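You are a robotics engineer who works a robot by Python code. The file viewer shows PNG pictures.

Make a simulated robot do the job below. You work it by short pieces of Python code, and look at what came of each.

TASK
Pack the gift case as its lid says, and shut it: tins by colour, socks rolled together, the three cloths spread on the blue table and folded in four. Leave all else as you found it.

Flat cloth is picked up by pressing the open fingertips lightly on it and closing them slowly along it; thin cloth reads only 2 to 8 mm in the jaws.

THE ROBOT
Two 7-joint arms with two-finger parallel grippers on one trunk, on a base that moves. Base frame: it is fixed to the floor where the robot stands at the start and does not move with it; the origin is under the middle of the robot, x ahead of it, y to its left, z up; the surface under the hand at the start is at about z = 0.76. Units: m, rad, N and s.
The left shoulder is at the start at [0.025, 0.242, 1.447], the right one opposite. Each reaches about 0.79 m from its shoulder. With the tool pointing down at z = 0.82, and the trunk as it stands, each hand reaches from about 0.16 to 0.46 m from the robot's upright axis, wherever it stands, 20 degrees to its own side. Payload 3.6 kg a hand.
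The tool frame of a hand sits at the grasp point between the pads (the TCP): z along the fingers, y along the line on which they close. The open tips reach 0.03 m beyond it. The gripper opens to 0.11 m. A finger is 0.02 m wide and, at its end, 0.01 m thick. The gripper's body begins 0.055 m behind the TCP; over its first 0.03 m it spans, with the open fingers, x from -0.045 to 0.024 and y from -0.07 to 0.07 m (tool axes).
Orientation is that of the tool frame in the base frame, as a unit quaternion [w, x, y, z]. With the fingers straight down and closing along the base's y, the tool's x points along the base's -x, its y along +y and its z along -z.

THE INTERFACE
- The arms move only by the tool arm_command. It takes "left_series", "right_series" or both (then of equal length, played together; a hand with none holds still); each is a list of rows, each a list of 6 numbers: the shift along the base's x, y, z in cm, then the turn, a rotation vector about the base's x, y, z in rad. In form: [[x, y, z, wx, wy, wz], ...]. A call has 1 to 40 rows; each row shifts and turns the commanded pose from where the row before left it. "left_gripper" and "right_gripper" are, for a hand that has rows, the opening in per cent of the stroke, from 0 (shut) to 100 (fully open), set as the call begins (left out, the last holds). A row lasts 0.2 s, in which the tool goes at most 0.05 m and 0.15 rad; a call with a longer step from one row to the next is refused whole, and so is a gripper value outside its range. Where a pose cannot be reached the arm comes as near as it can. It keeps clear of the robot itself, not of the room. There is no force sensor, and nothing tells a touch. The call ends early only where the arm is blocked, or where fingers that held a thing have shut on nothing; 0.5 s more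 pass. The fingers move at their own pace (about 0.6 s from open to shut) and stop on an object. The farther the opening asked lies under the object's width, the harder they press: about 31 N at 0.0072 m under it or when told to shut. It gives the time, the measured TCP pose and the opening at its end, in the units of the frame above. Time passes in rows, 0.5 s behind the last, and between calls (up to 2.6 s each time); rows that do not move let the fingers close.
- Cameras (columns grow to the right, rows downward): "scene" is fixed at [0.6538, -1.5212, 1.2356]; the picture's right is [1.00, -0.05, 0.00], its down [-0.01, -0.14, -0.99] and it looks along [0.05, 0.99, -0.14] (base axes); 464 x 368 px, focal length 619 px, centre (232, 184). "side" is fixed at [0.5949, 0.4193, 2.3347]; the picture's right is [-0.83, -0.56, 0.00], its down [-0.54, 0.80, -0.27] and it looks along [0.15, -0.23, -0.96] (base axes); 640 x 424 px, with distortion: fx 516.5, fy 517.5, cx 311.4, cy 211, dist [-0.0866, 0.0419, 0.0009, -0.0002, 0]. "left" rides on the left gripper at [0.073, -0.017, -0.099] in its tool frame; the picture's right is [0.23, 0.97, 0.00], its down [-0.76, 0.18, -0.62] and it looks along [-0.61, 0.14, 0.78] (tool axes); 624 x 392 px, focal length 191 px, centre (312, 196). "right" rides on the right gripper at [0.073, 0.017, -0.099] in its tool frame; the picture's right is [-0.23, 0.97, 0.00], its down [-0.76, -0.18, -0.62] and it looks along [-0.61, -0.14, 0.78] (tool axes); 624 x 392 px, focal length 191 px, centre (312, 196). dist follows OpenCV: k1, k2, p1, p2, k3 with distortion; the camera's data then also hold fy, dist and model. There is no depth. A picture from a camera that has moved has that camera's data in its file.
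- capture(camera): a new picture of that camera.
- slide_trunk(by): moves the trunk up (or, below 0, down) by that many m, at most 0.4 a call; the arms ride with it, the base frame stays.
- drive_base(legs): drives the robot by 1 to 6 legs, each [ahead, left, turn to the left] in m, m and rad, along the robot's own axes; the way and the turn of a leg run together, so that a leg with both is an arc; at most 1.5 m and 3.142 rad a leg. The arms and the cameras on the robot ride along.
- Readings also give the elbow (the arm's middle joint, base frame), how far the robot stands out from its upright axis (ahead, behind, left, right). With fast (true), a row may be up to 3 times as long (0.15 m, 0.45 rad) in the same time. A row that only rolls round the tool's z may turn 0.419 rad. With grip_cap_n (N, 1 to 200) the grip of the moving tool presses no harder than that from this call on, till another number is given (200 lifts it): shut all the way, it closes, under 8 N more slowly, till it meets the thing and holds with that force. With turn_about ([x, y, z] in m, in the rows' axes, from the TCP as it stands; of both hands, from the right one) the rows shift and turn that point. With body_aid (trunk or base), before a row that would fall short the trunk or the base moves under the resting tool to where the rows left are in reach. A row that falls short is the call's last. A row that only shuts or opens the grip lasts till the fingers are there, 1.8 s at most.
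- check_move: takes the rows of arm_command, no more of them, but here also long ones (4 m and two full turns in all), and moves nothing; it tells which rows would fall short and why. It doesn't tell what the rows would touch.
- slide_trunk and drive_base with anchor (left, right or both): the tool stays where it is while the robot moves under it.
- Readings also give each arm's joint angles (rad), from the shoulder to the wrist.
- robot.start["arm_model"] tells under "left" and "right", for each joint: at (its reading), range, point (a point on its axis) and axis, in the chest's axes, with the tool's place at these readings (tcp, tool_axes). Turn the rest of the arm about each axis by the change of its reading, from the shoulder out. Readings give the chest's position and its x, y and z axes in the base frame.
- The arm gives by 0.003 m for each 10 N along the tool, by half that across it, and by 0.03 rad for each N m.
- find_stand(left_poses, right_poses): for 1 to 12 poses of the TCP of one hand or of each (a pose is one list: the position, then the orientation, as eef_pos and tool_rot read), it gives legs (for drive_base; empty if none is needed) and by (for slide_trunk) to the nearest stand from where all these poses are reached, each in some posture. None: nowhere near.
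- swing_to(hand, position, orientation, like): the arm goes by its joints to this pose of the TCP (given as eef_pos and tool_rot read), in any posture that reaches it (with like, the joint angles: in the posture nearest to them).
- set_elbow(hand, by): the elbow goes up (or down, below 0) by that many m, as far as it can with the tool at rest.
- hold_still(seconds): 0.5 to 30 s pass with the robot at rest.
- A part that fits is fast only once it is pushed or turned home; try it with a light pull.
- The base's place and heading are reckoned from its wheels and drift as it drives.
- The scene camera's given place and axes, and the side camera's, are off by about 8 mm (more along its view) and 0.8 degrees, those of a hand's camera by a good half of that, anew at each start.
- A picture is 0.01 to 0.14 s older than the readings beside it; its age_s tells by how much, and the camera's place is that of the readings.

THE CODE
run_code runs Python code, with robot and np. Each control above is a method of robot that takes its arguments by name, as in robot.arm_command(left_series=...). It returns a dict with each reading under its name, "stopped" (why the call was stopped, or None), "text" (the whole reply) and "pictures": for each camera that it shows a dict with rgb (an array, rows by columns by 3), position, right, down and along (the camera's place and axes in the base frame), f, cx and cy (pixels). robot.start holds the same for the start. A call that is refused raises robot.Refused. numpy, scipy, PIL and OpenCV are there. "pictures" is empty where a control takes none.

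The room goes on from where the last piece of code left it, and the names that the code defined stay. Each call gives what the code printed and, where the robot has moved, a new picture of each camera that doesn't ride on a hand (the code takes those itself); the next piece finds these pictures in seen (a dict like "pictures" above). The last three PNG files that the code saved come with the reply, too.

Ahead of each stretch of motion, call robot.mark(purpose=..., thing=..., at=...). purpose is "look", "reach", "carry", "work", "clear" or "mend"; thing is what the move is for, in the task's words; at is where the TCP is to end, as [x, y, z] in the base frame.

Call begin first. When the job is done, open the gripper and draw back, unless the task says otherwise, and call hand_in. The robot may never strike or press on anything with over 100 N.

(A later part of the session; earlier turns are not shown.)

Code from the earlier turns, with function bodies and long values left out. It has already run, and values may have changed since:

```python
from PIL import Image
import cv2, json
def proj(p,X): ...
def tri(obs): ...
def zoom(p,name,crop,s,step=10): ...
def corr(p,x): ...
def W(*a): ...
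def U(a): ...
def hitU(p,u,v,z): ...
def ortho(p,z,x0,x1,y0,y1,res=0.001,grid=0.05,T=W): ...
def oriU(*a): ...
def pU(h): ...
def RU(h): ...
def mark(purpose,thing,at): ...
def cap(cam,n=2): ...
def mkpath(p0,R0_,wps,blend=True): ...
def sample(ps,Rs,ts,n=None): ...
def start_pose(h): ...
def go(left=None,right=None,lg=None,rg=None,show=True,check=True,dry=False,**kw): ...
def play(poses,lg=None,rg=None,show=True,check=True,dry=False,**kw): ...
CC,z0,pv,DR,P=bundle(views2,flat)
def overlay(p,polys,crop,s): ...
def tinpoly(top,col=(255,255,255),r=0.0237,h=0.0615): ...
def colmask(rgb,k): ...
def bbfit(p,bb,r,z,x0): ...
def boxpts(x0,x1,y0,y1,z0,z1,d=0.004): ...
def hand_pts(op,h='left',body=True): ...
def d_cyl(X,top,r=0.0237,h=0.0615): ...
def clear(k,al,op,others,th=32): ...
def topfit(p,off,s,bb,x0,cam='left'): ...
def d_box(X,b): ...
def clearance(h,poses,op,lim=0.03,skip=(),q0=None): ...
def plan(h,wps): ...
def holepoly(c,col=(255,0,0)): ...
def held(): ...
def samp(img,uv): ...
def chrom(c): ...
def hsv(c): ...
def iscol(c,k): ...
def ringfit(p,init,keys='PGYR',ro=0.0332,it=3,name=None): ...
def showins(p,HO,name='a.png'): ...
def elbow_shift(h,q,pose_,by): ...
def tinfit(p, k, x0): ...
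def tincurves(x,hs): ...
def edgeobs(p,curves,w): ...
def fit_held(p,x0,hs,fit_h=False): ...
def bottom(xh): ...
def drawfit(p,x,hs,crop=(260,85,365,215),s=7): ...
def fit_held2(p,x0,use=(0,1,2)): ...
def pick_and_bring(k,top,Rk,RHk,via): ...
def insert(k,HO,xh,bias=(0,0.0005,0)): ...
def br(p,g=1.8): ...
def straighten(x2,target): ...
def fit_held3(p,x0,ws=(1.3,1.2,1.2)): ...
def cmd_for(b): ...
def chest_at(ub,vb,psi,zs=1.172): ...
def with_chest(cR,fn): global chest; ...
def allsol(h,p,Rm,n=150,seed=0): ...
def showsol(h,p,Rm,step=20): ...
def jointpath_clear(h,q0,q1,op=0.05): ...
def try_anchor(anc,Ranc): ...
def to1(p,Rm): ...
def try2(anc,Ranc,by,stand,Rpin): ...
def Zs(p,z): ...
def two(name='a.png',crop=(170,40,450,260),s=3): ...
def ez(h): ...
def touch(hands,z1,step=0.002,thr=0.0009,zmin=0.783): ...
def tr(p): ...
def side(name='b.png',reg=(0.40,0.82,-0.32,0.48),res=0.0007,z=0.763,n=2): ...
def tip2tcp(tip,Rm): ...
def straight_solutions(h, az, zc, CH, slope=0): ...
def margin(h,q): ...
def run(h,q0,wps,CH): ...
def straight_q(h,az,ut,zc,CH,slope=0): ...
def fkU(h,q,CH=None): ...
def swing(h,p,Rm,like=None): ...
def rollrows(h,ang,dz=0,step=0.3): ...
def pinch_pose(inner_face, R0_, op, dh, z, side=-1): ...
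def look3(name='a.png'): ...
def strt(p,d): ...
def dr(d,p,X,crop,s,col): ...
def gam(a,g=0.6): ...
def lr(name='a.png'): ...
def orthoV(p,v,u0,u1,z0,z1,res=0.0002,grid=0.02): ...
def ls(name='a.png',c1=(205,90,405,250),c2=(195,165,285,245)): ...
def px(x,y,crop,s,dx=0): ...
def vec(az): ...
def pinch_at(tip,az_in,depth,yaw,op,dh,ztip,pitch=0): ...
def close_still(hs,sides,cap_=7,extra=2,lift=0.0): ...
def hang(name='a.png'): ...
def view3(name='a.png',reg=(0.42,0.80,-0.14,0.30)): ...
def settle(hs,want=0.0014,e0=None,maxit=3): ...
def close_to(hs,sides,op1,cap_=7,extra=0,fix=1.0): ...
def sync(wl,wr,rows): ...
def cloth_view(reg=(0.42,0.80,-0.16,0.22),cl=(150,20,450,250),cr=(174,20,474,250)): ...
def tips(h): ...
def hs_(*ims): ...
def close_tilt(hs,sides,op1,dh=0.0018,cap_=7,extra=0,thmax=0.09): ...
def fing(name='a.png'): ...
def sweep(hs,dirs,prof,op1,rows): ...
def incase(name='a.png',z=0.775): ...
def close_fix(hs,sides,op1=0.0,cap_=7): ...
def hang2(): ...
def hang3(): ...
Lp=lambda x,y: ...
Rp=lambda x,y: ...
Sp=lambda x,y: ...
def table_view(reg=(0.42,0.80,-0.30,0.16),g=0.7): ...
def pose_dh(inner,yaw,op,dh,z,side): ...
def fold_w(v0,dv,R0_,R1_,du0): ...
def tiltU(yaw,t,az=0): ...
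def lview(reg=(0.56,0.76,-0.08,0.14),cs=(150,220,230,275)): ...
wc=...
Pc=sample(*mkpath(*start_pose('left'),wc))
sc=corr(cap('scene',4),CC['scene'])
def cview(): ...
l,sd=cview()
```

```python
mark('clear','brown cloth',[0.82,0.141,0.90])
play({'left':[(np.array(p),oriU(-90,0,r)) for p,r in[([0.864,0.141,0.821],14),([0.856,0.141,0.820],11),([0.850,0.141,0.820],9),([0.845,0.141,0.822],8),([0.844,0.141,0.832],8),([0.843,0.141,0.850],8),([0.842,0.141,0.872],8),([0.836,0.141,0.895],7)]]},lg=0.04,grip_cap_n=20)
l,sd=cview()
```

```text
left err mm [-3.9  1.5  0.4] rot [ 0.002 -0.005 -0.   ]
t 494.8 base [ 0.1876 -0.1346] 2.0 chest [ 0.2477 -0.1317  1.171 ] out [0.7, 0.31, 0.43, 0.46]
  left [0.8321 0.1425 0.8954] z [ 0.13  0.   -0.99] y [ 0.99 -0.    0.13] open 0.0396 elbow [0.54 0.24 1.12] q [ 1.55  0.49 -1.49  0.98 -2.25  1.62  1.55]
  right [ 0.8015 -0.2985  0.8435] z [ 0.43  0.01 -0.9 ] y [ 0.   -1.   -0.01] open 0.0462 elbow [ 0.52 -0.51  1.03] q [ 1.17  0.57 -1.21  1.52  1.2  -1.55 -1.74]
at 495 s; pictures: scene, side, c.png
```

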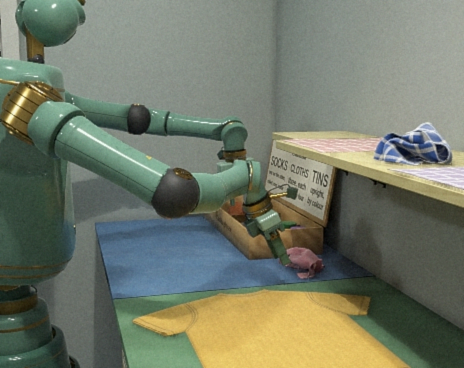

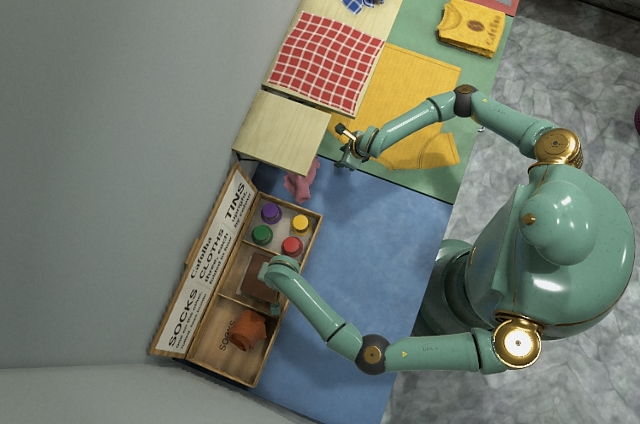

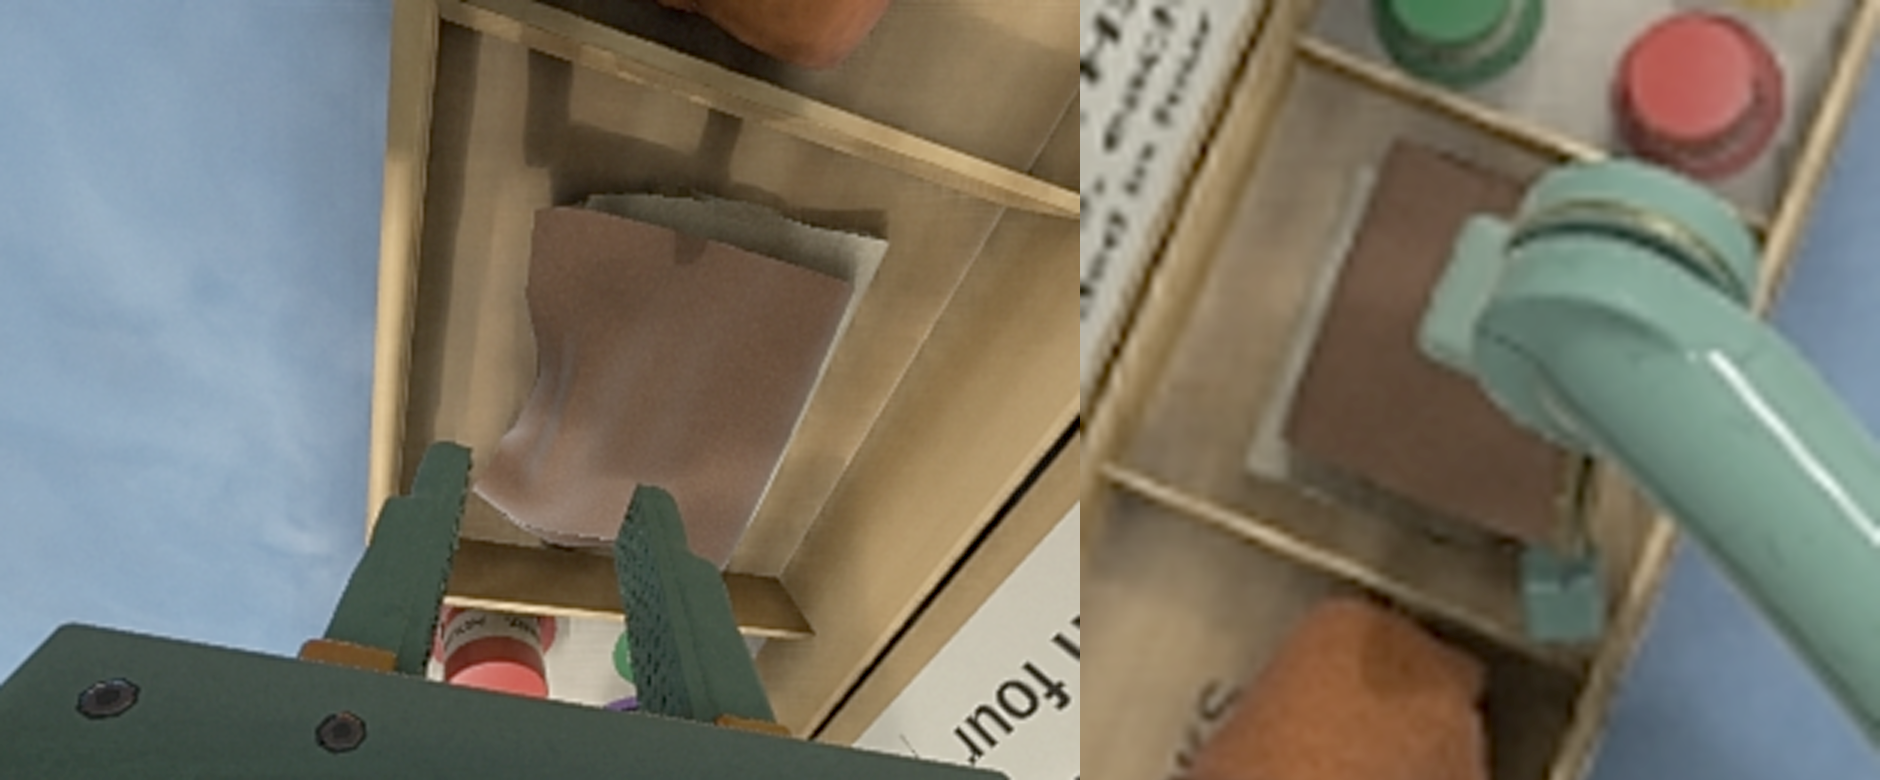

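```python
r_=corr(cap('right',5),CC['right']); RP1=r_; sc=corr(cap('scene',8),CC['scene']); sd=corr(cap('side',5),CC['side']); SC1=sc; SD1=sd
Image.fromarray(gam(zoom(r_,None,(115,0,305,155),9),0.8)).save('a.png')
hs_(gam(ortho(r_,0.765,0.80,1.02,-0.32,-0.08,res=0.0003),0.8),gam(zoom(sc,None,(270,238,335,288),14),0.7)).save('b.png')
```

```text
at 495 s; pictures: a.png, b.png
```

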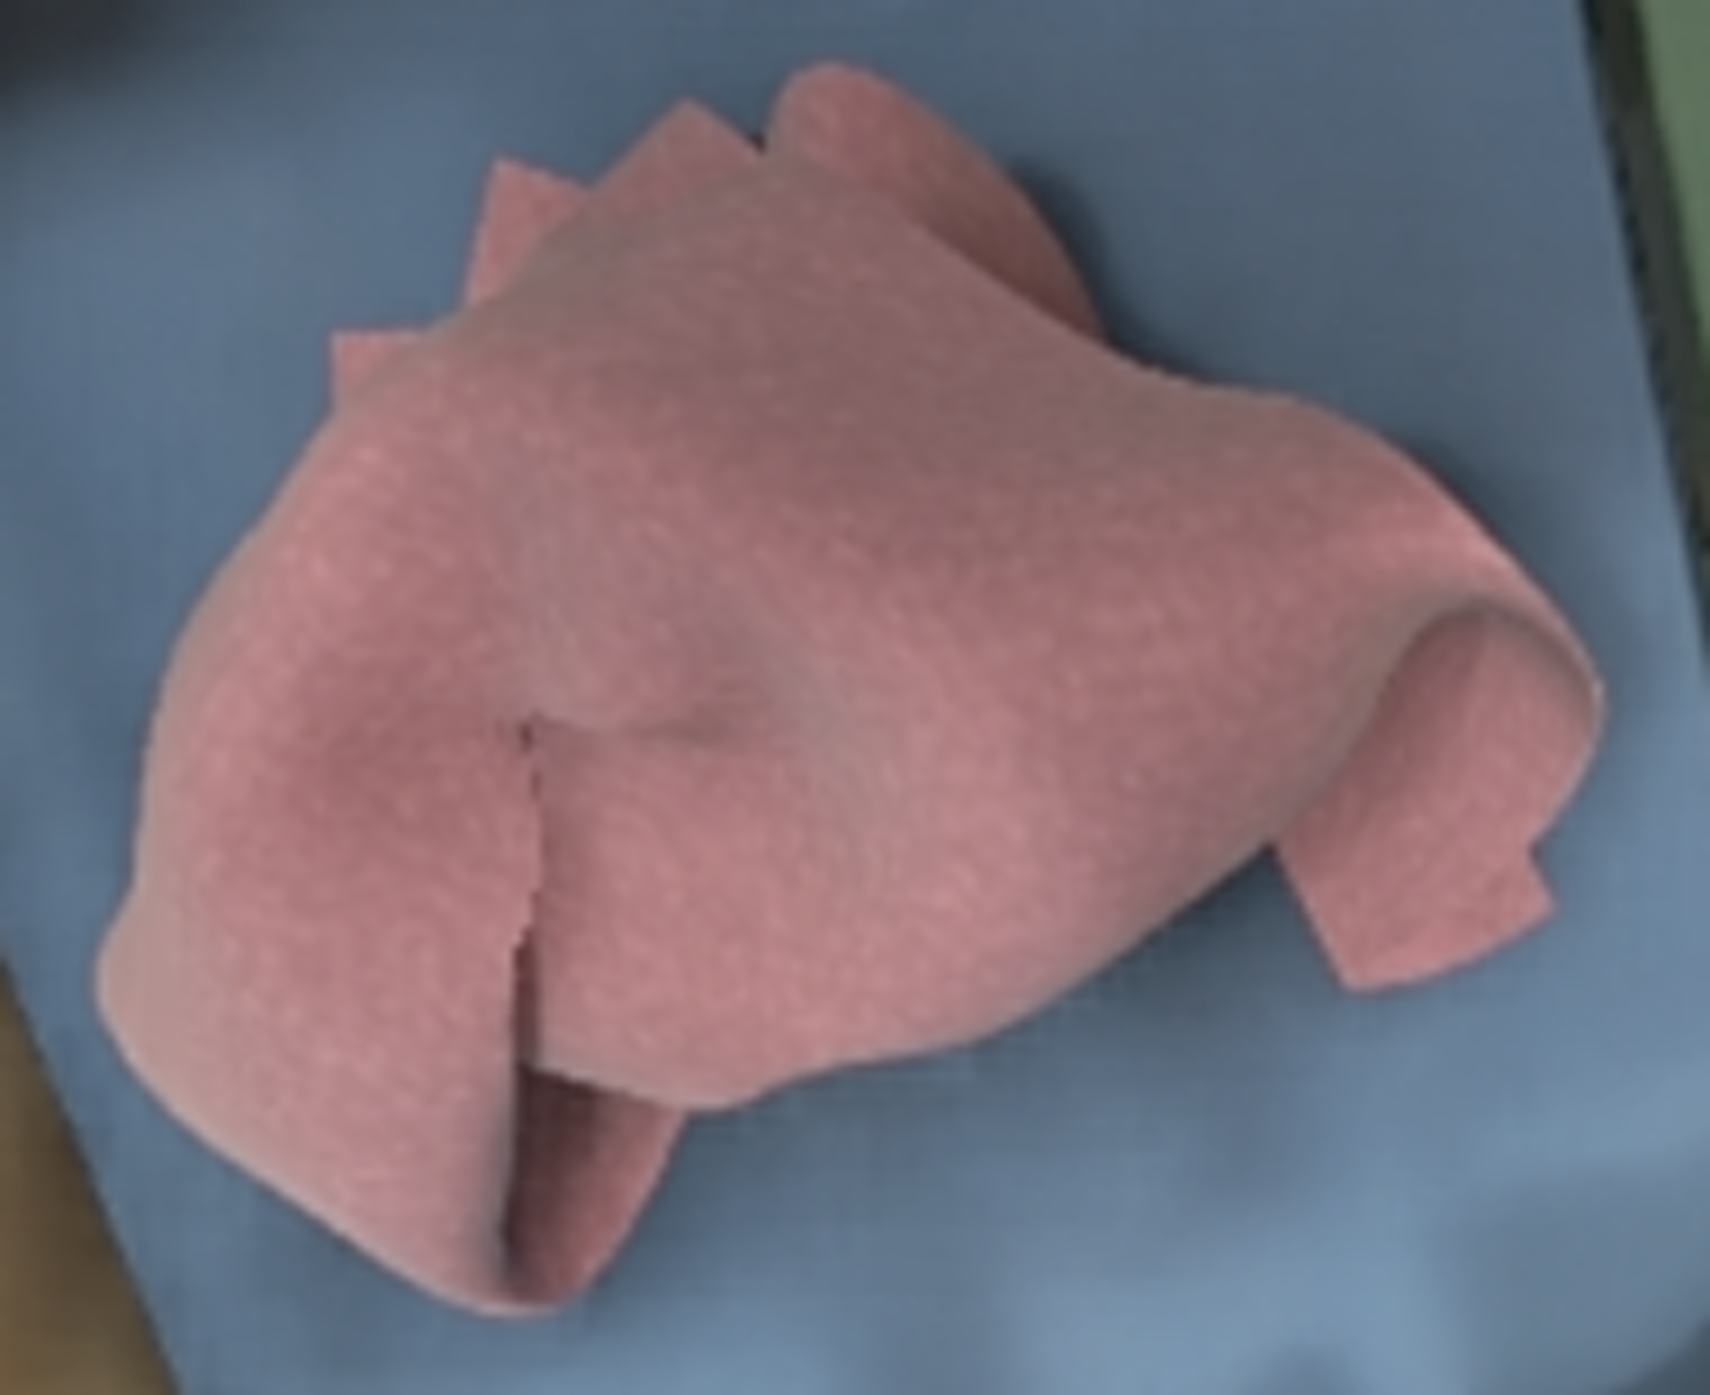

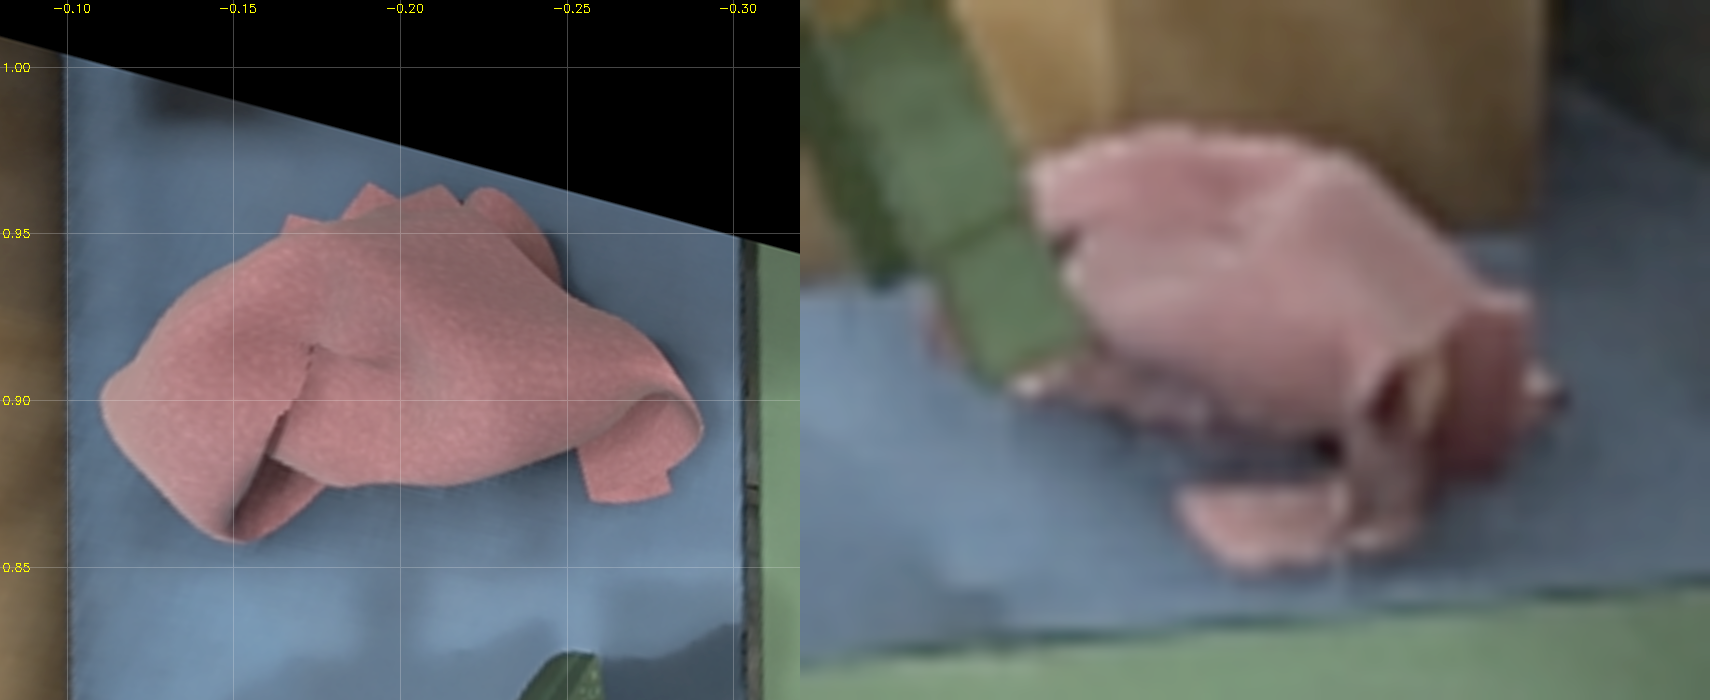

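```python
cr_=(115,0,305,155); cs_=(270,238,335,288)
def ray_on(p,q,zs):
    return [hitU(p,*q,z) for z in zs]
im=gam(zoom(SC1,None,(295,258,330,286),36),0.7).copy()
pts={'a':(1345,990),'b':(1555,905),'c':(1530,850),'d':(1600,720),'e':(1480,600),'f':(1370,700),'g':(1275,845),'h':(1300,400)}
for k,q in pts.items():
    zs=np.arange(0.76,0.811,0.01); X=np.array(ray_on(RP1,px(*q,cr_,9),zs)); uv=(proj(SC1,W(X))-[295,258])*36
    for z,w in zip(zs,uv): cv2.circle(im,tuple(int(t) for t in w),4,(255,255,0),-1)
    cv2.polylines(im,[uv.astype(np.int32)],False,(255,255,0),1); cv2.putText(im,k,tuple(int(t) for t in uv[0]+[4,18]),0,0.8,(255,255,255),2)
    print(k,X[[0,1,2,3,4]].round(3).tolist())
Image.fromarray(im).save('a.png')
```

```text
a [[0.872, -0.255, 0.76], [0.869, -0.258, 0.77], [0.867, -0.261, 0.78], [0.864, -0.264, 0.79], [0.862, -0.267, 0.8]]
b [[0.875, -0.28, 0.76], [0.872, -0.282, 0.77], [0.869, -0.284, 0.78], [0.867, -0.286, 0.79], [0.864, -0.287, 0.8]]
c [[0.881, -0.279, 0.76], [0.878, -0.281, 0.77], [0.875, -0.282, 0.78], [0.872, -0.284, 0.79], [0.869, -0.286, 0.8]]
d [[0.891, -0.289, 0.76], [0.888, -0.29, 0.77], [0.884, -0.292, 0.78], [0.881, -0.293, 0.79], [0.877, -0.294, 0.8]]
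e [[0.905, -0.279, 0.76], [0.901, -0.281, 0.77], [0.897, -0.283, 0.78], [0.892, -0.285, 0.79], [0.888, -0.286, 0.8]]
f [[0.899, -0.265, 0.76], [0.895, -0.268, 0.77], [0.891, -0.27, 0.78], [0.887, -0.273, 0.79], [0.883, -0.275, 0.8]]
g [[0.888, -0.251, 0.76], [0.884, -0.254, 0.77], [0.881, -0.258, 0.78], [0.878, -0.261, 0.79], [0.874, -0.264, 0.8]]
h [[0.927, -0.265, 0.76], [0.922, -0.268, 0.77], [0.917, -0.27, 0.78], [0.911, -0.273, 0.79], [0.906, -0.275, 0.8]]
at 495 s; pictures: a.png
```

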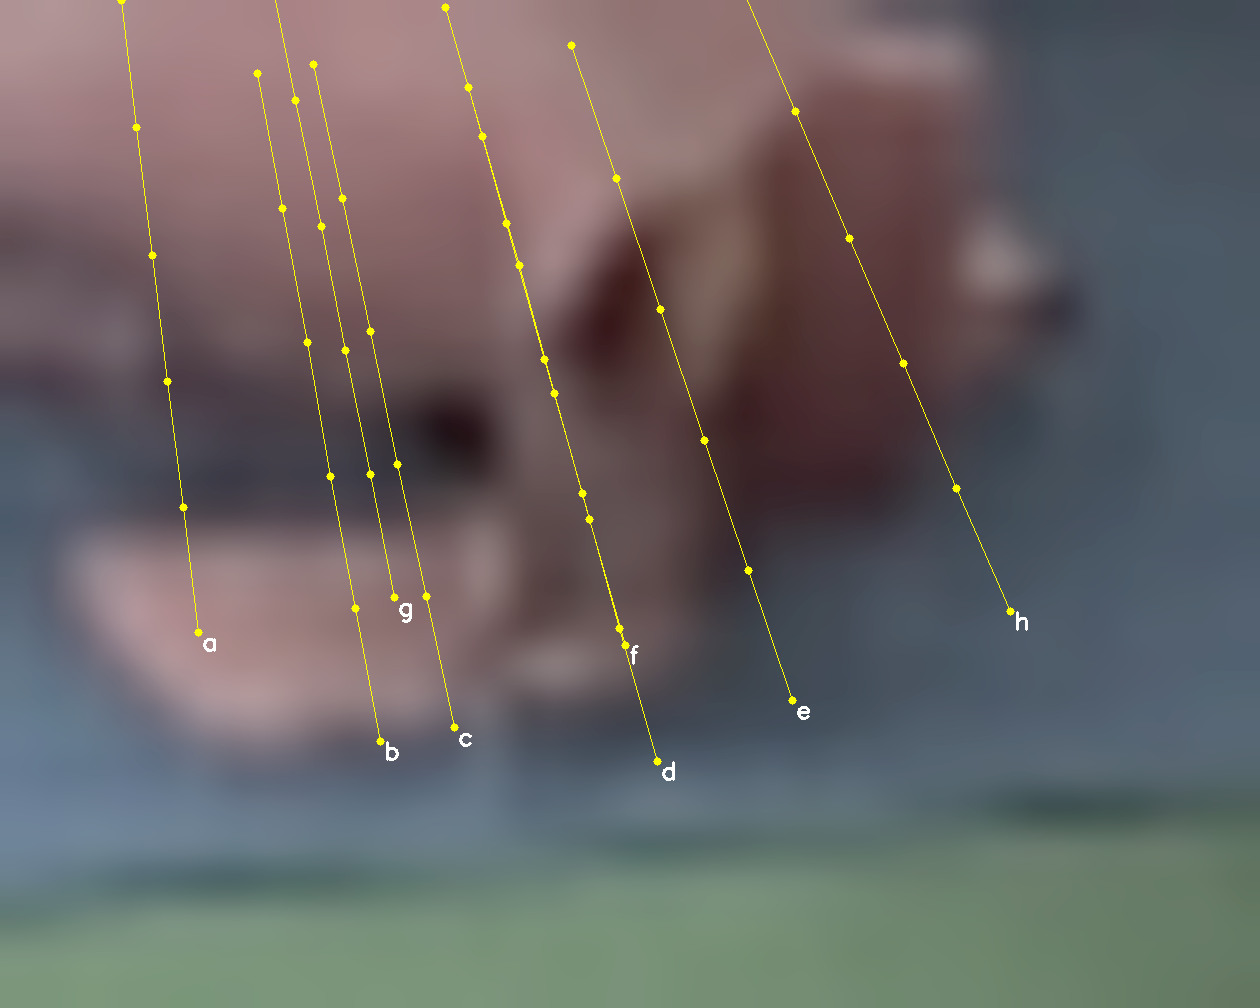

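```python
Rg=tiltU(205,45,25); print(Rg.round(2))
tipg=np.array([0.901,-0.290,0.774]); pg=tipg-0.03*Rg[:,2]
pre=pg-0.045*Rg[:,2]
Pp=sample(*mkpath(*start_pose('right'),[(pre,Rg,0.015),(pg,Rg,0.015)])); play({'right':Pp},dry=True); c=clearance('right',Pp,0.03)
mark('reach','pink cloth',pg)
go(right=[(pre,Rg,0.015)],rg=0.03)
r_=corr(cap('right',4),CC['right']); RP2=r_; sc=corr(cap('scene',6),CC['scene'])
hs_(gam(zoom(r_,None,(200,30,380,190),6),0.8),gam(zoom(sc,None,(280,240,335,290),15),0.7)).save('a.png')
```

```text
[[ 0.64  0.42  0.64]
 [ 0.3  -0.91  0.3 ]
 [ 0.71 -0.   -0.71]]
CHECK 9 rows: every row is in reach
right 9 rows; ik err 0.0001 end q [ 1.11  0.51 -1.23  1.11  1.03 -0.67 -2.67] elbow [ 0.52 -0.49  1.01] {('table', 'hand'): (0.008, 8)}
right err mm [-0.3  1.2  0.3] rot [ 0.006 -0.002 -0.001]
t 496.5 base [ 0.1876 -0.1346] 2.0 chest [ 0.2475 -0.1315  1.1711] out [0.7, 0.31, 0.43, 0.49]
  left [0.8322 0.1426 0.8957] z [ 0.12  0.   -0.99] y [ 0.99 -0.    0.12] open 0.0396 elbow [0.54 0.24 1.12] q [ 1.55  0.49 -1.49  0.98 -2.25  1.62  1.55]
  right [ 0.8526 -0.3112  0.8273] z [ 0.64  0.3  -0.7 ] y [ 0.42 -0.91 -0.  ] open 0.0303 elbow [ 0.5  -0.53  1.02] q [ 1.08  0.65 -1.2   1.39  0.98 -0.78 -2.5 ]
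at 496 s; pictures: scene, side, a.png
```

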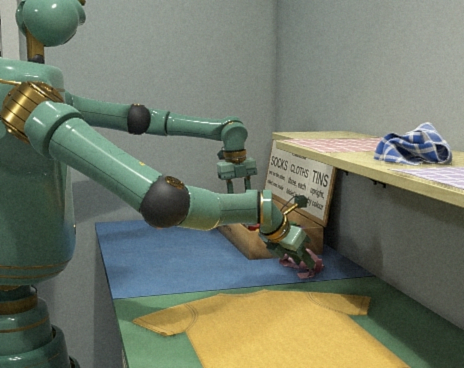

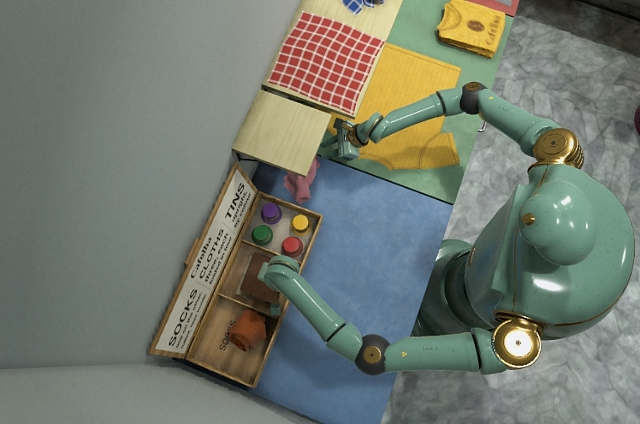

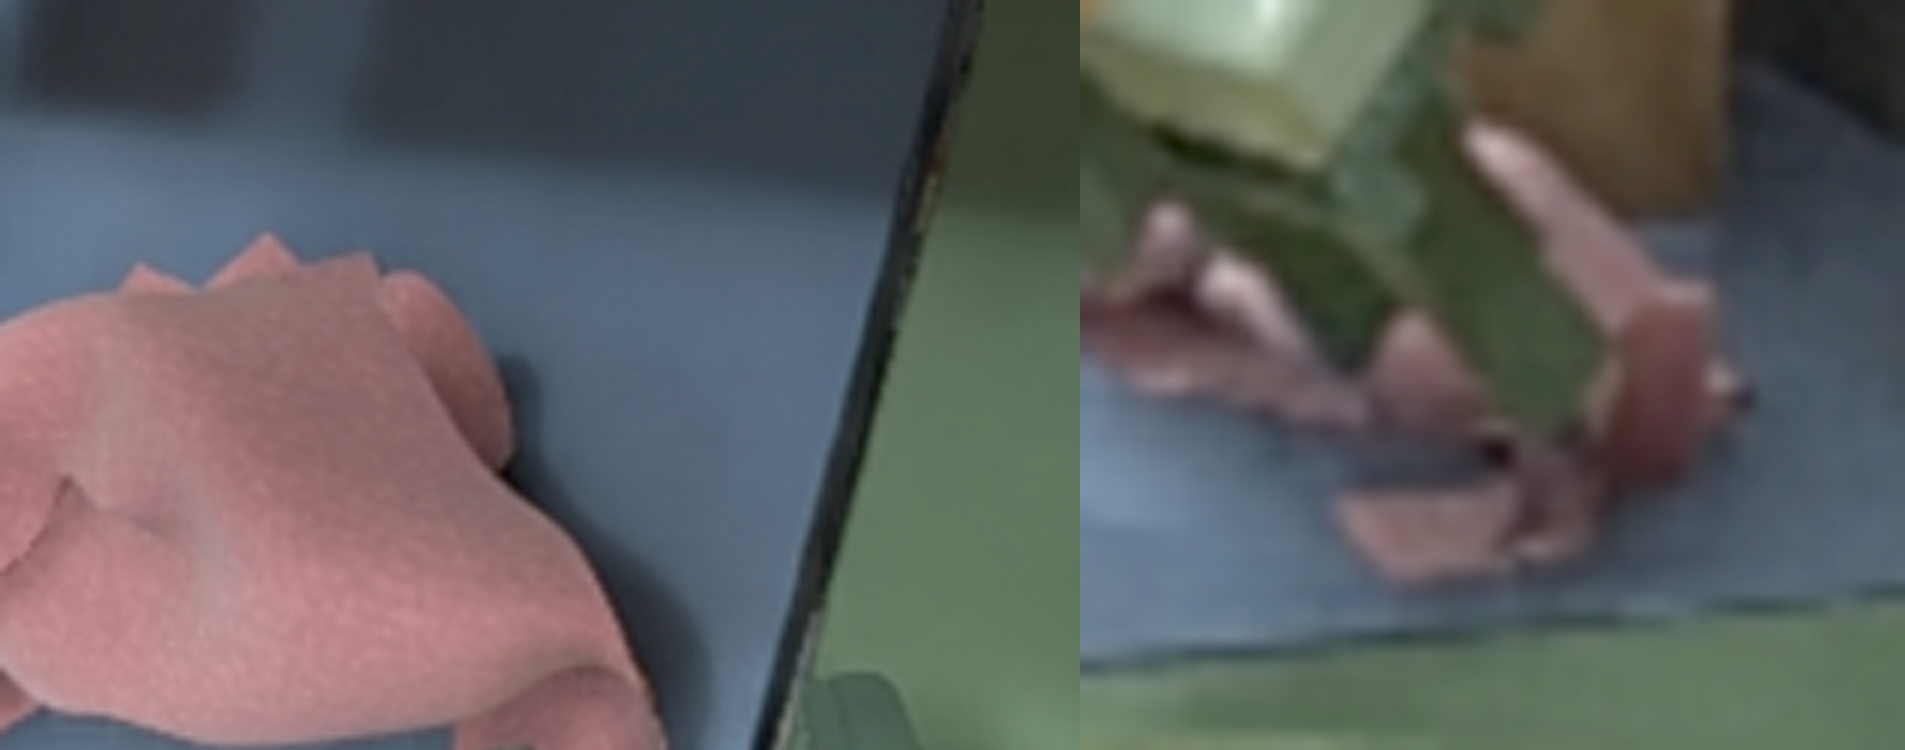

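```python
cr2=(255,110,355,200)
a=zoom(RP2,None,cr2,12).astype(float); b=zoom(RP1,None,(240,40,305,120),13).astype(float)
def st(a): 
    g=a[...,0]; return np.clip((a-60)/(210-60),0,1)*255
hs_(st(a).astype(np.uint8),st(b).astype(np.uint8)).save('a.png') if a.shape[1]+b.shape[1]<2000 else (Image.fromarray(st(a).astype(np.uint8)).save('a.png'),Image.fromarray(st(b).astype(np.uint8)).save('b.png'))
```

```text
at 496 s; pictures: a.png, b.png
```

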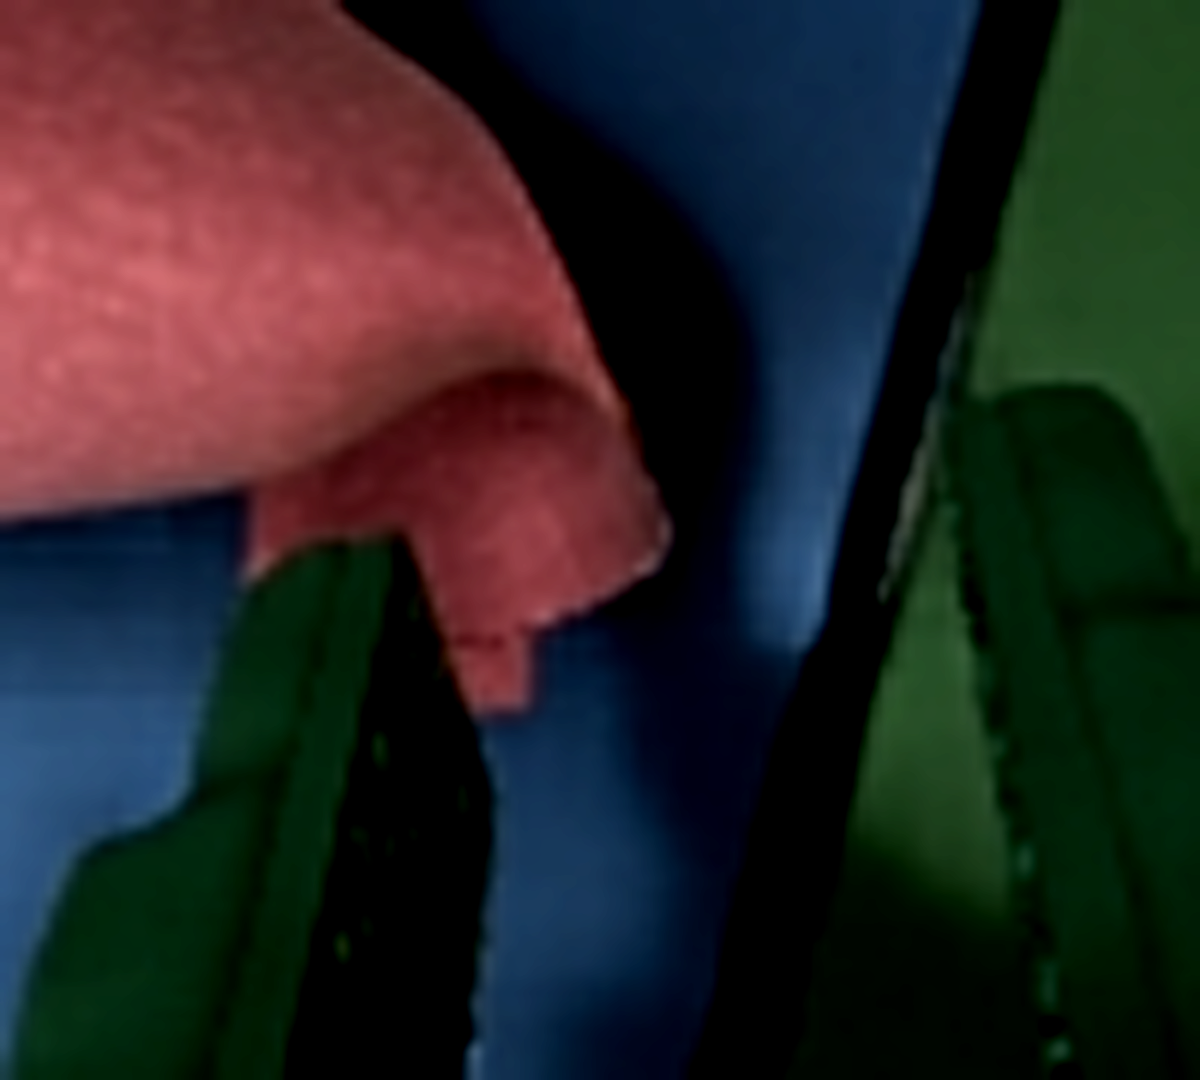

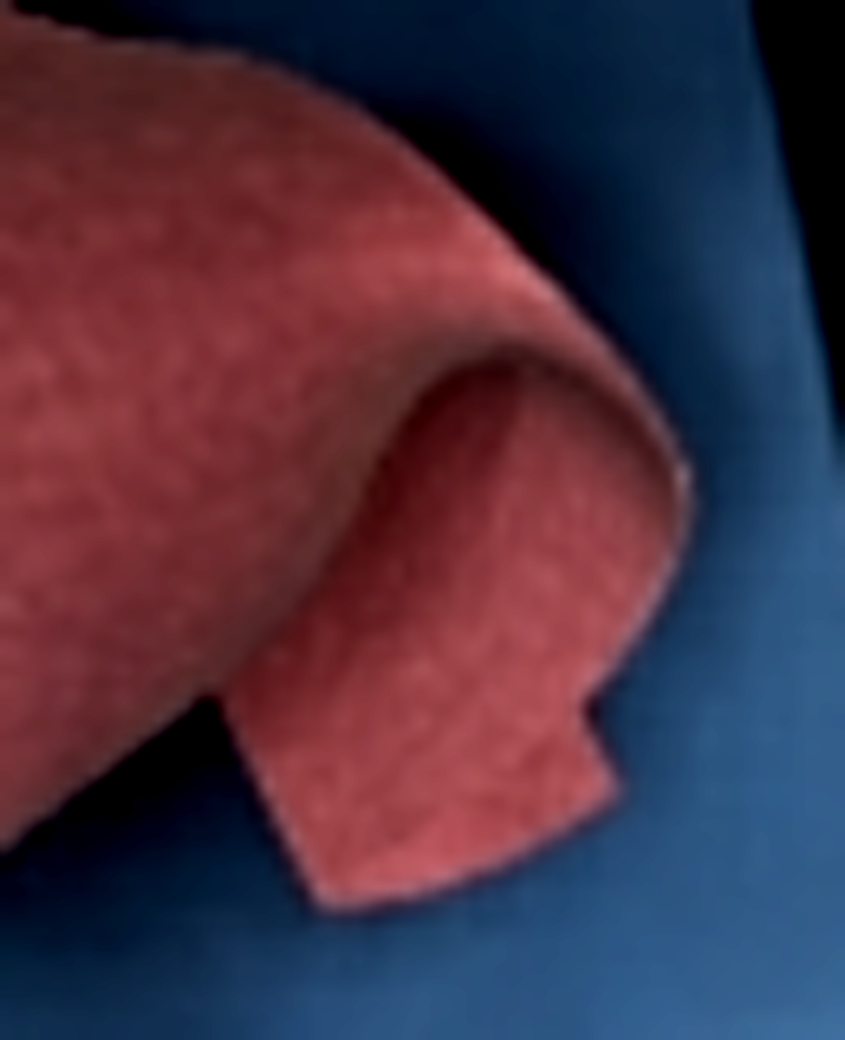

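```python
c1=(240,40,305,120)
for k,q1,q2 in[('b',(620,792),(530,712)),('c',(585,705),(532,630)),('d',(692,490),(668,530)),('e',(515,355),(520,372))]:
    X,res=tri([(RP1,*px(*q1,c1,13)),(RP2,*px(*q2,cr2,12))]); print(k,U(X).round(4),res)
im=st(zoom(RP2,None,cr2,12).astype(float)).astype(np.uint8).copy()
def drawf(im,p,pg,Rg,op,crop,s,col=(255,255,0)):
    for sg in(1,-1):
        Q=np.array([pg+Rg@np.array([x,sg*(op/2+t),z]) for x,t,z in[(-0.01,0,0.03),(0.01,0,0.03),(0.01,0.01,0.03),(-0.01,0.01,0.03),(-0.01,0,0.03),(-0.01,0,0.01),(0.01,0,0.01),(0.01,0,0.03)]])
        uv=(proj(p,W(Q))-crop[:2])*s; cv2.polylines(im,[uv.astype(np.int32)],False,col,2)
    return im
tipg=np.array([0.900,-0.288,0.7725]); pg=tipg-0.03*Rg[:,2]
Image.fromarray(drawf(im,RP2,pg,Rg,0.026,cr2,12)).save('a.png')
```

```text
b [ 0.8723 -0.2816  0.7647] [0.0011, 0.0011]
c [ 0.8784 -0.2804  0.7658] [0.0008, 0.0008]
d [ 0.8848 -0.293   0.7807] [0.0008, 0.0008]
e [ 0.8855 -0.2874  0.805 ] [0.0002, 0.0002]
at 496 s; pictures: a.png
```

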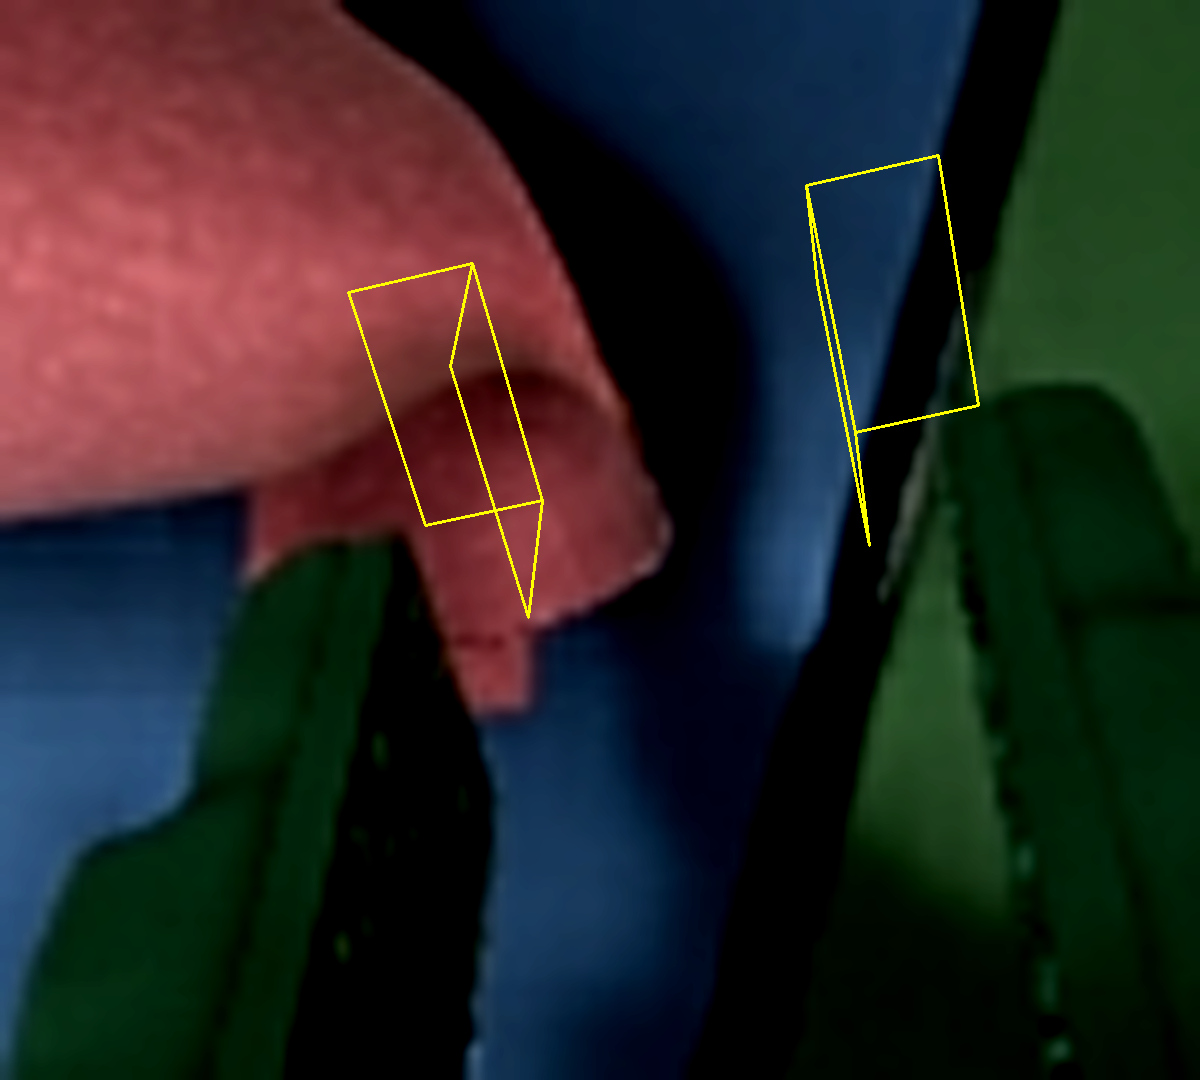

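```python
tipg=np.array([0.8985,-0.2895,0.7735]); pg=tipg-0.03*Rg[:,2]
go(right=[(pg-0.02*Rg[:,2]+[0,0,-0.002],Rg,0.012),(pg,Rg,0.007)],rg=0.026)
r_=corr(cap('right',3),CC['right']); Image.fromarray(gam(zoom(r_,None,(230,90,400,220),6),0.8)).save('a.png')
```

```text
right err mm [-0.5  1.6  1. ] rot [ 0.006 -0.002 -0.001]
t 497.8 base [ 0.1876 -0.1346] 2.0 chest [ 0.2478 -0.1315  1.1711] out [0.72, 0.31, 0.43, 0.45]
  left [0.8323 0.1426 0.8956] z [ 0.12  0.   -0.99] y [ 0.99 -0.    0.12] open 0.0396 elbow [0.54 0.24 1.12] q [ 1.55  0.49 -1.49  0.98 -2.25  1.62  1.55]
  right [ 0.8788 -0.2969  0.7957] z [ 0.64  0.3  -0.7 ] y [ 0.42 -0.91 -0.  ] open 0.0261 elbow [ 0.52 -0.49  1.01] q [ 1.1   0.52 -1.24  1.14  1.01 -0.67 -2.64]
at 498 s; pictures: scene, side, a.png
```

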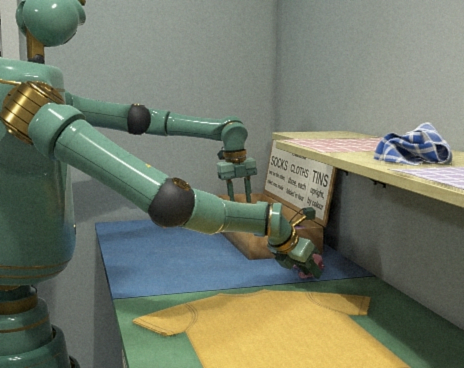

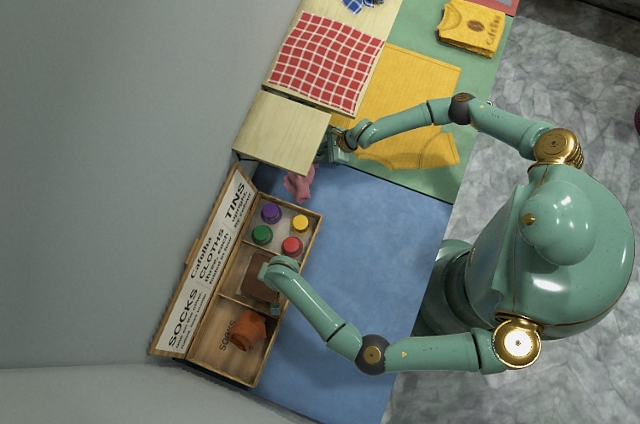

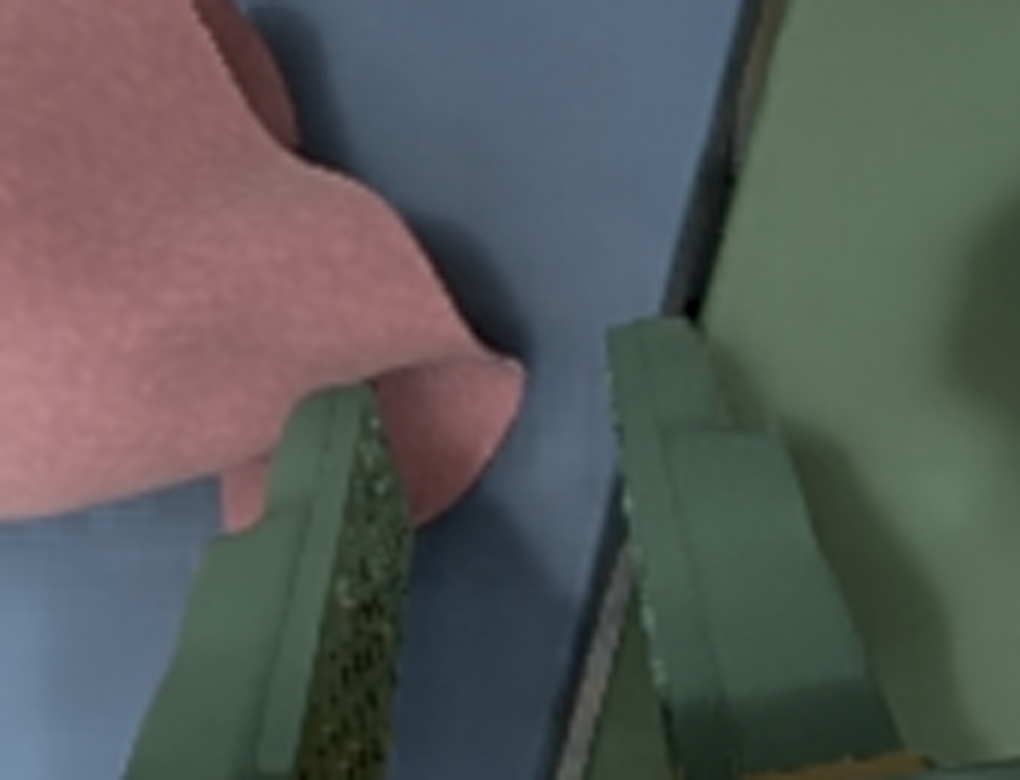

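```python
c3=(230,90,400,220)
for k,q,z in[('a',(226,533),0.768),('g',(220,472),0.768),('c',(415,525),0.766),('cd',(480,465),0.77),('d',(522,368),0.78),('d',(522,368),0.77)]:
    X=hitU(r_,*px(*q,c3,6),z); print(k,X.round(4),'tool',(RU('right').T@(X-pU('right'))).round(4))
sc=corr(cap('scene',6),CC['scene']); 
im=st(zoom(r_,None,(255,125,345,200),12).astype(float)).astype(np.uint8).copy()
hs_(drawf(im,r_,pU('right'),RU('right'),0.026,(255,125,345,200),12),gam(zoom(sc,None,(285,245,335,290),17),0.6)).save('a.png')
```

```text
a [ 0.8779 -0.2553  0.768 ] tool [-0.008  -0.038   0.0315]
g [ 0.8857 -0.252   0.768 ] tool [-0.0021 -0.0377  0.0375]
c [ 0.8855 -0.2796  0.766 ] tool [-0.0117 -0.0127  0.0304]
cd [ 0.8945 -0.2869  0.77  ] tool [-0.0053 -0.0023  0.0312]
d [ 0.905 -0.291  0.78 ] tool [0.0073 0.0058 0.0297]
d [ 0.9079 -0.2887  0.77  ] tool [0.0028 0.005  0.0393]
at 498 s; pictures: a.png
```

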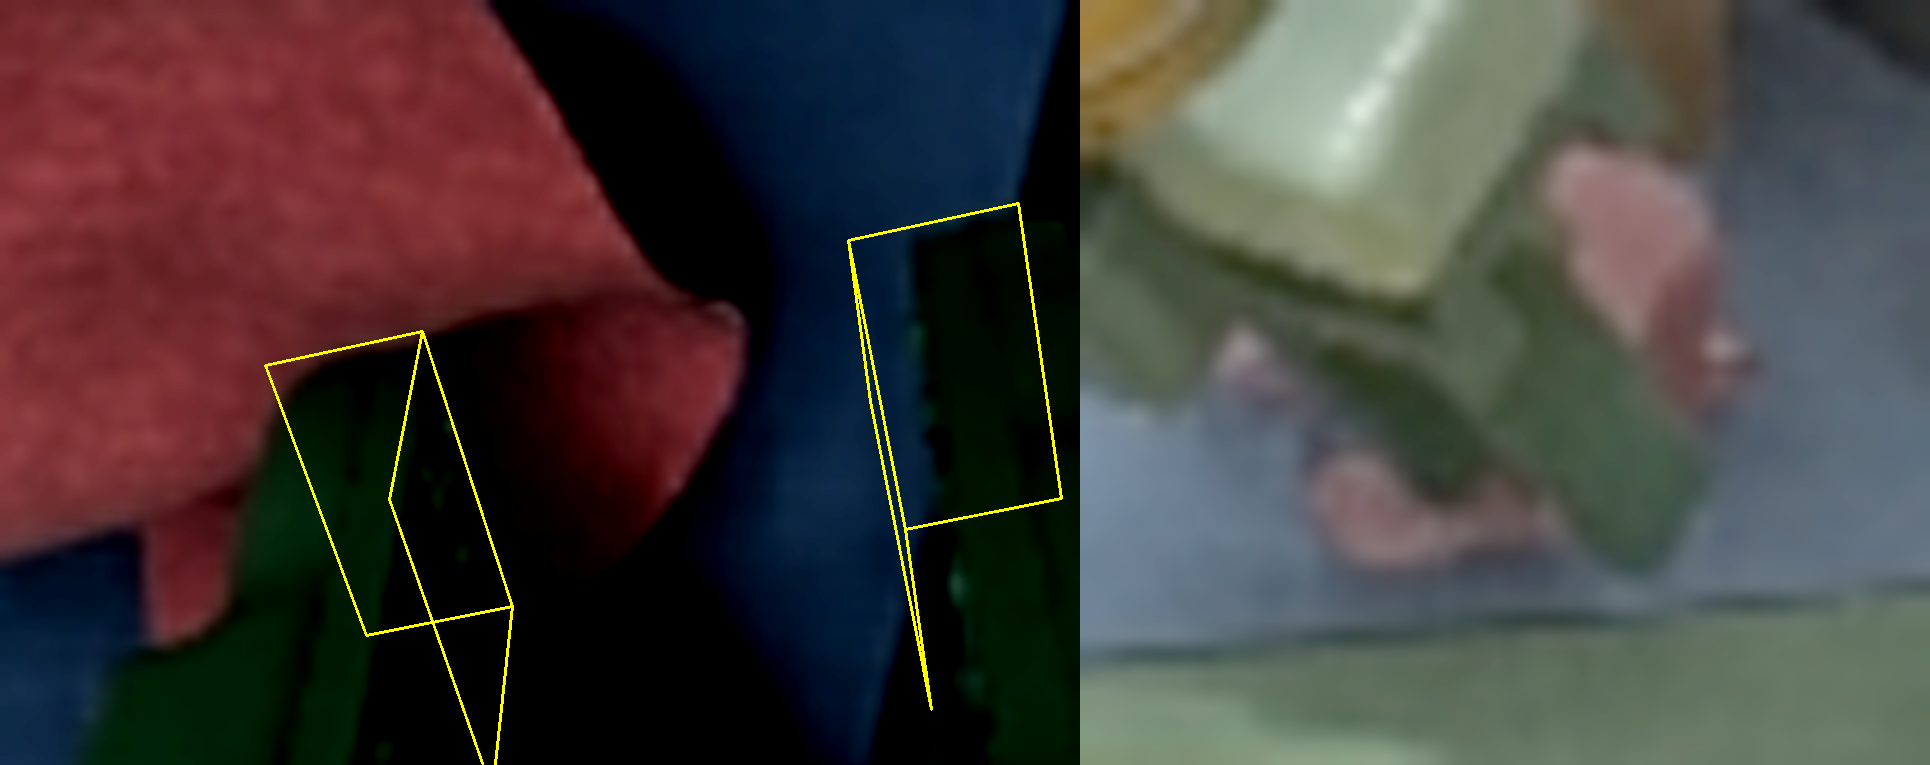

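```python
Rg=tiltU(184,38,4)
def low_pose(pin,Rg,op):
    # pin: lower corner of the +y (right-side) pad
    return np.array(pin)-Rg@np.array([-0.01,op/2,0.03])
pg=low_pose([0.888,-0.279,0.7605],Rg,0.034); print(pg,Rg[:,1])
mark('mend','pink cloth',pg)
p,Rm=start_pose('right')
go(right=[(p+[-0.008,0.002,0.007],tiltU(198,43,18),0.008),(pg+[-0.009,-0.003,0.014],tiltU(186,39,6),0.012),(pg+[-0.002,0,0.007],Rg,0.006)],rg=0.034)
r_=corr(cap('right',3),CC['right']); sc=corr(cap('scene',6),CC['scene'])
im=gam(zoom(r_,None,(245,105,365,205),9),0.8).copy()
hs_(drawf(im,r_,pg,Rg,0.034,(245,105,365,205),9),gam(zoom(sc,None,(285,245,335,290),17),0.6)).save('a.png')
```

```text
[ 0.8763 -0.2628  0.7903] [ 0.0698 -0.9976 -0.    ]
right err mm [-0.9  1.3  0.1] rot [ 0.003 -0.006  0.001]
t 499.5 base [ 0.1876 -0.1346] 2.0 chest [ 0.2476 -0.1317  1.1711] out [0.7, 0.31, 0.43, 0.4]
  left [0.8323 0.1425 0.8957] z [ 0.12  0.   -0.99] y [ 0.99 -0.    0.12] open 0.0396 elbow [0.54 0.24 1.12] q [ 1.55  0.49 -1.49  0.98 -2.25  1.62  1.55]
  right [ 0.8733 -0.2615  0.7974] z [ 0.62  0.05 -0.78] y [ 0.07 -1.   -0.  ] open 0.0342 elbow [ 0.53 -0.44  1.  ] q [ 1.09  0.34 -1.16  1.13  0.78 -1.12 -1.99]
at 499 s; pictures: scene, side, a.png
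```

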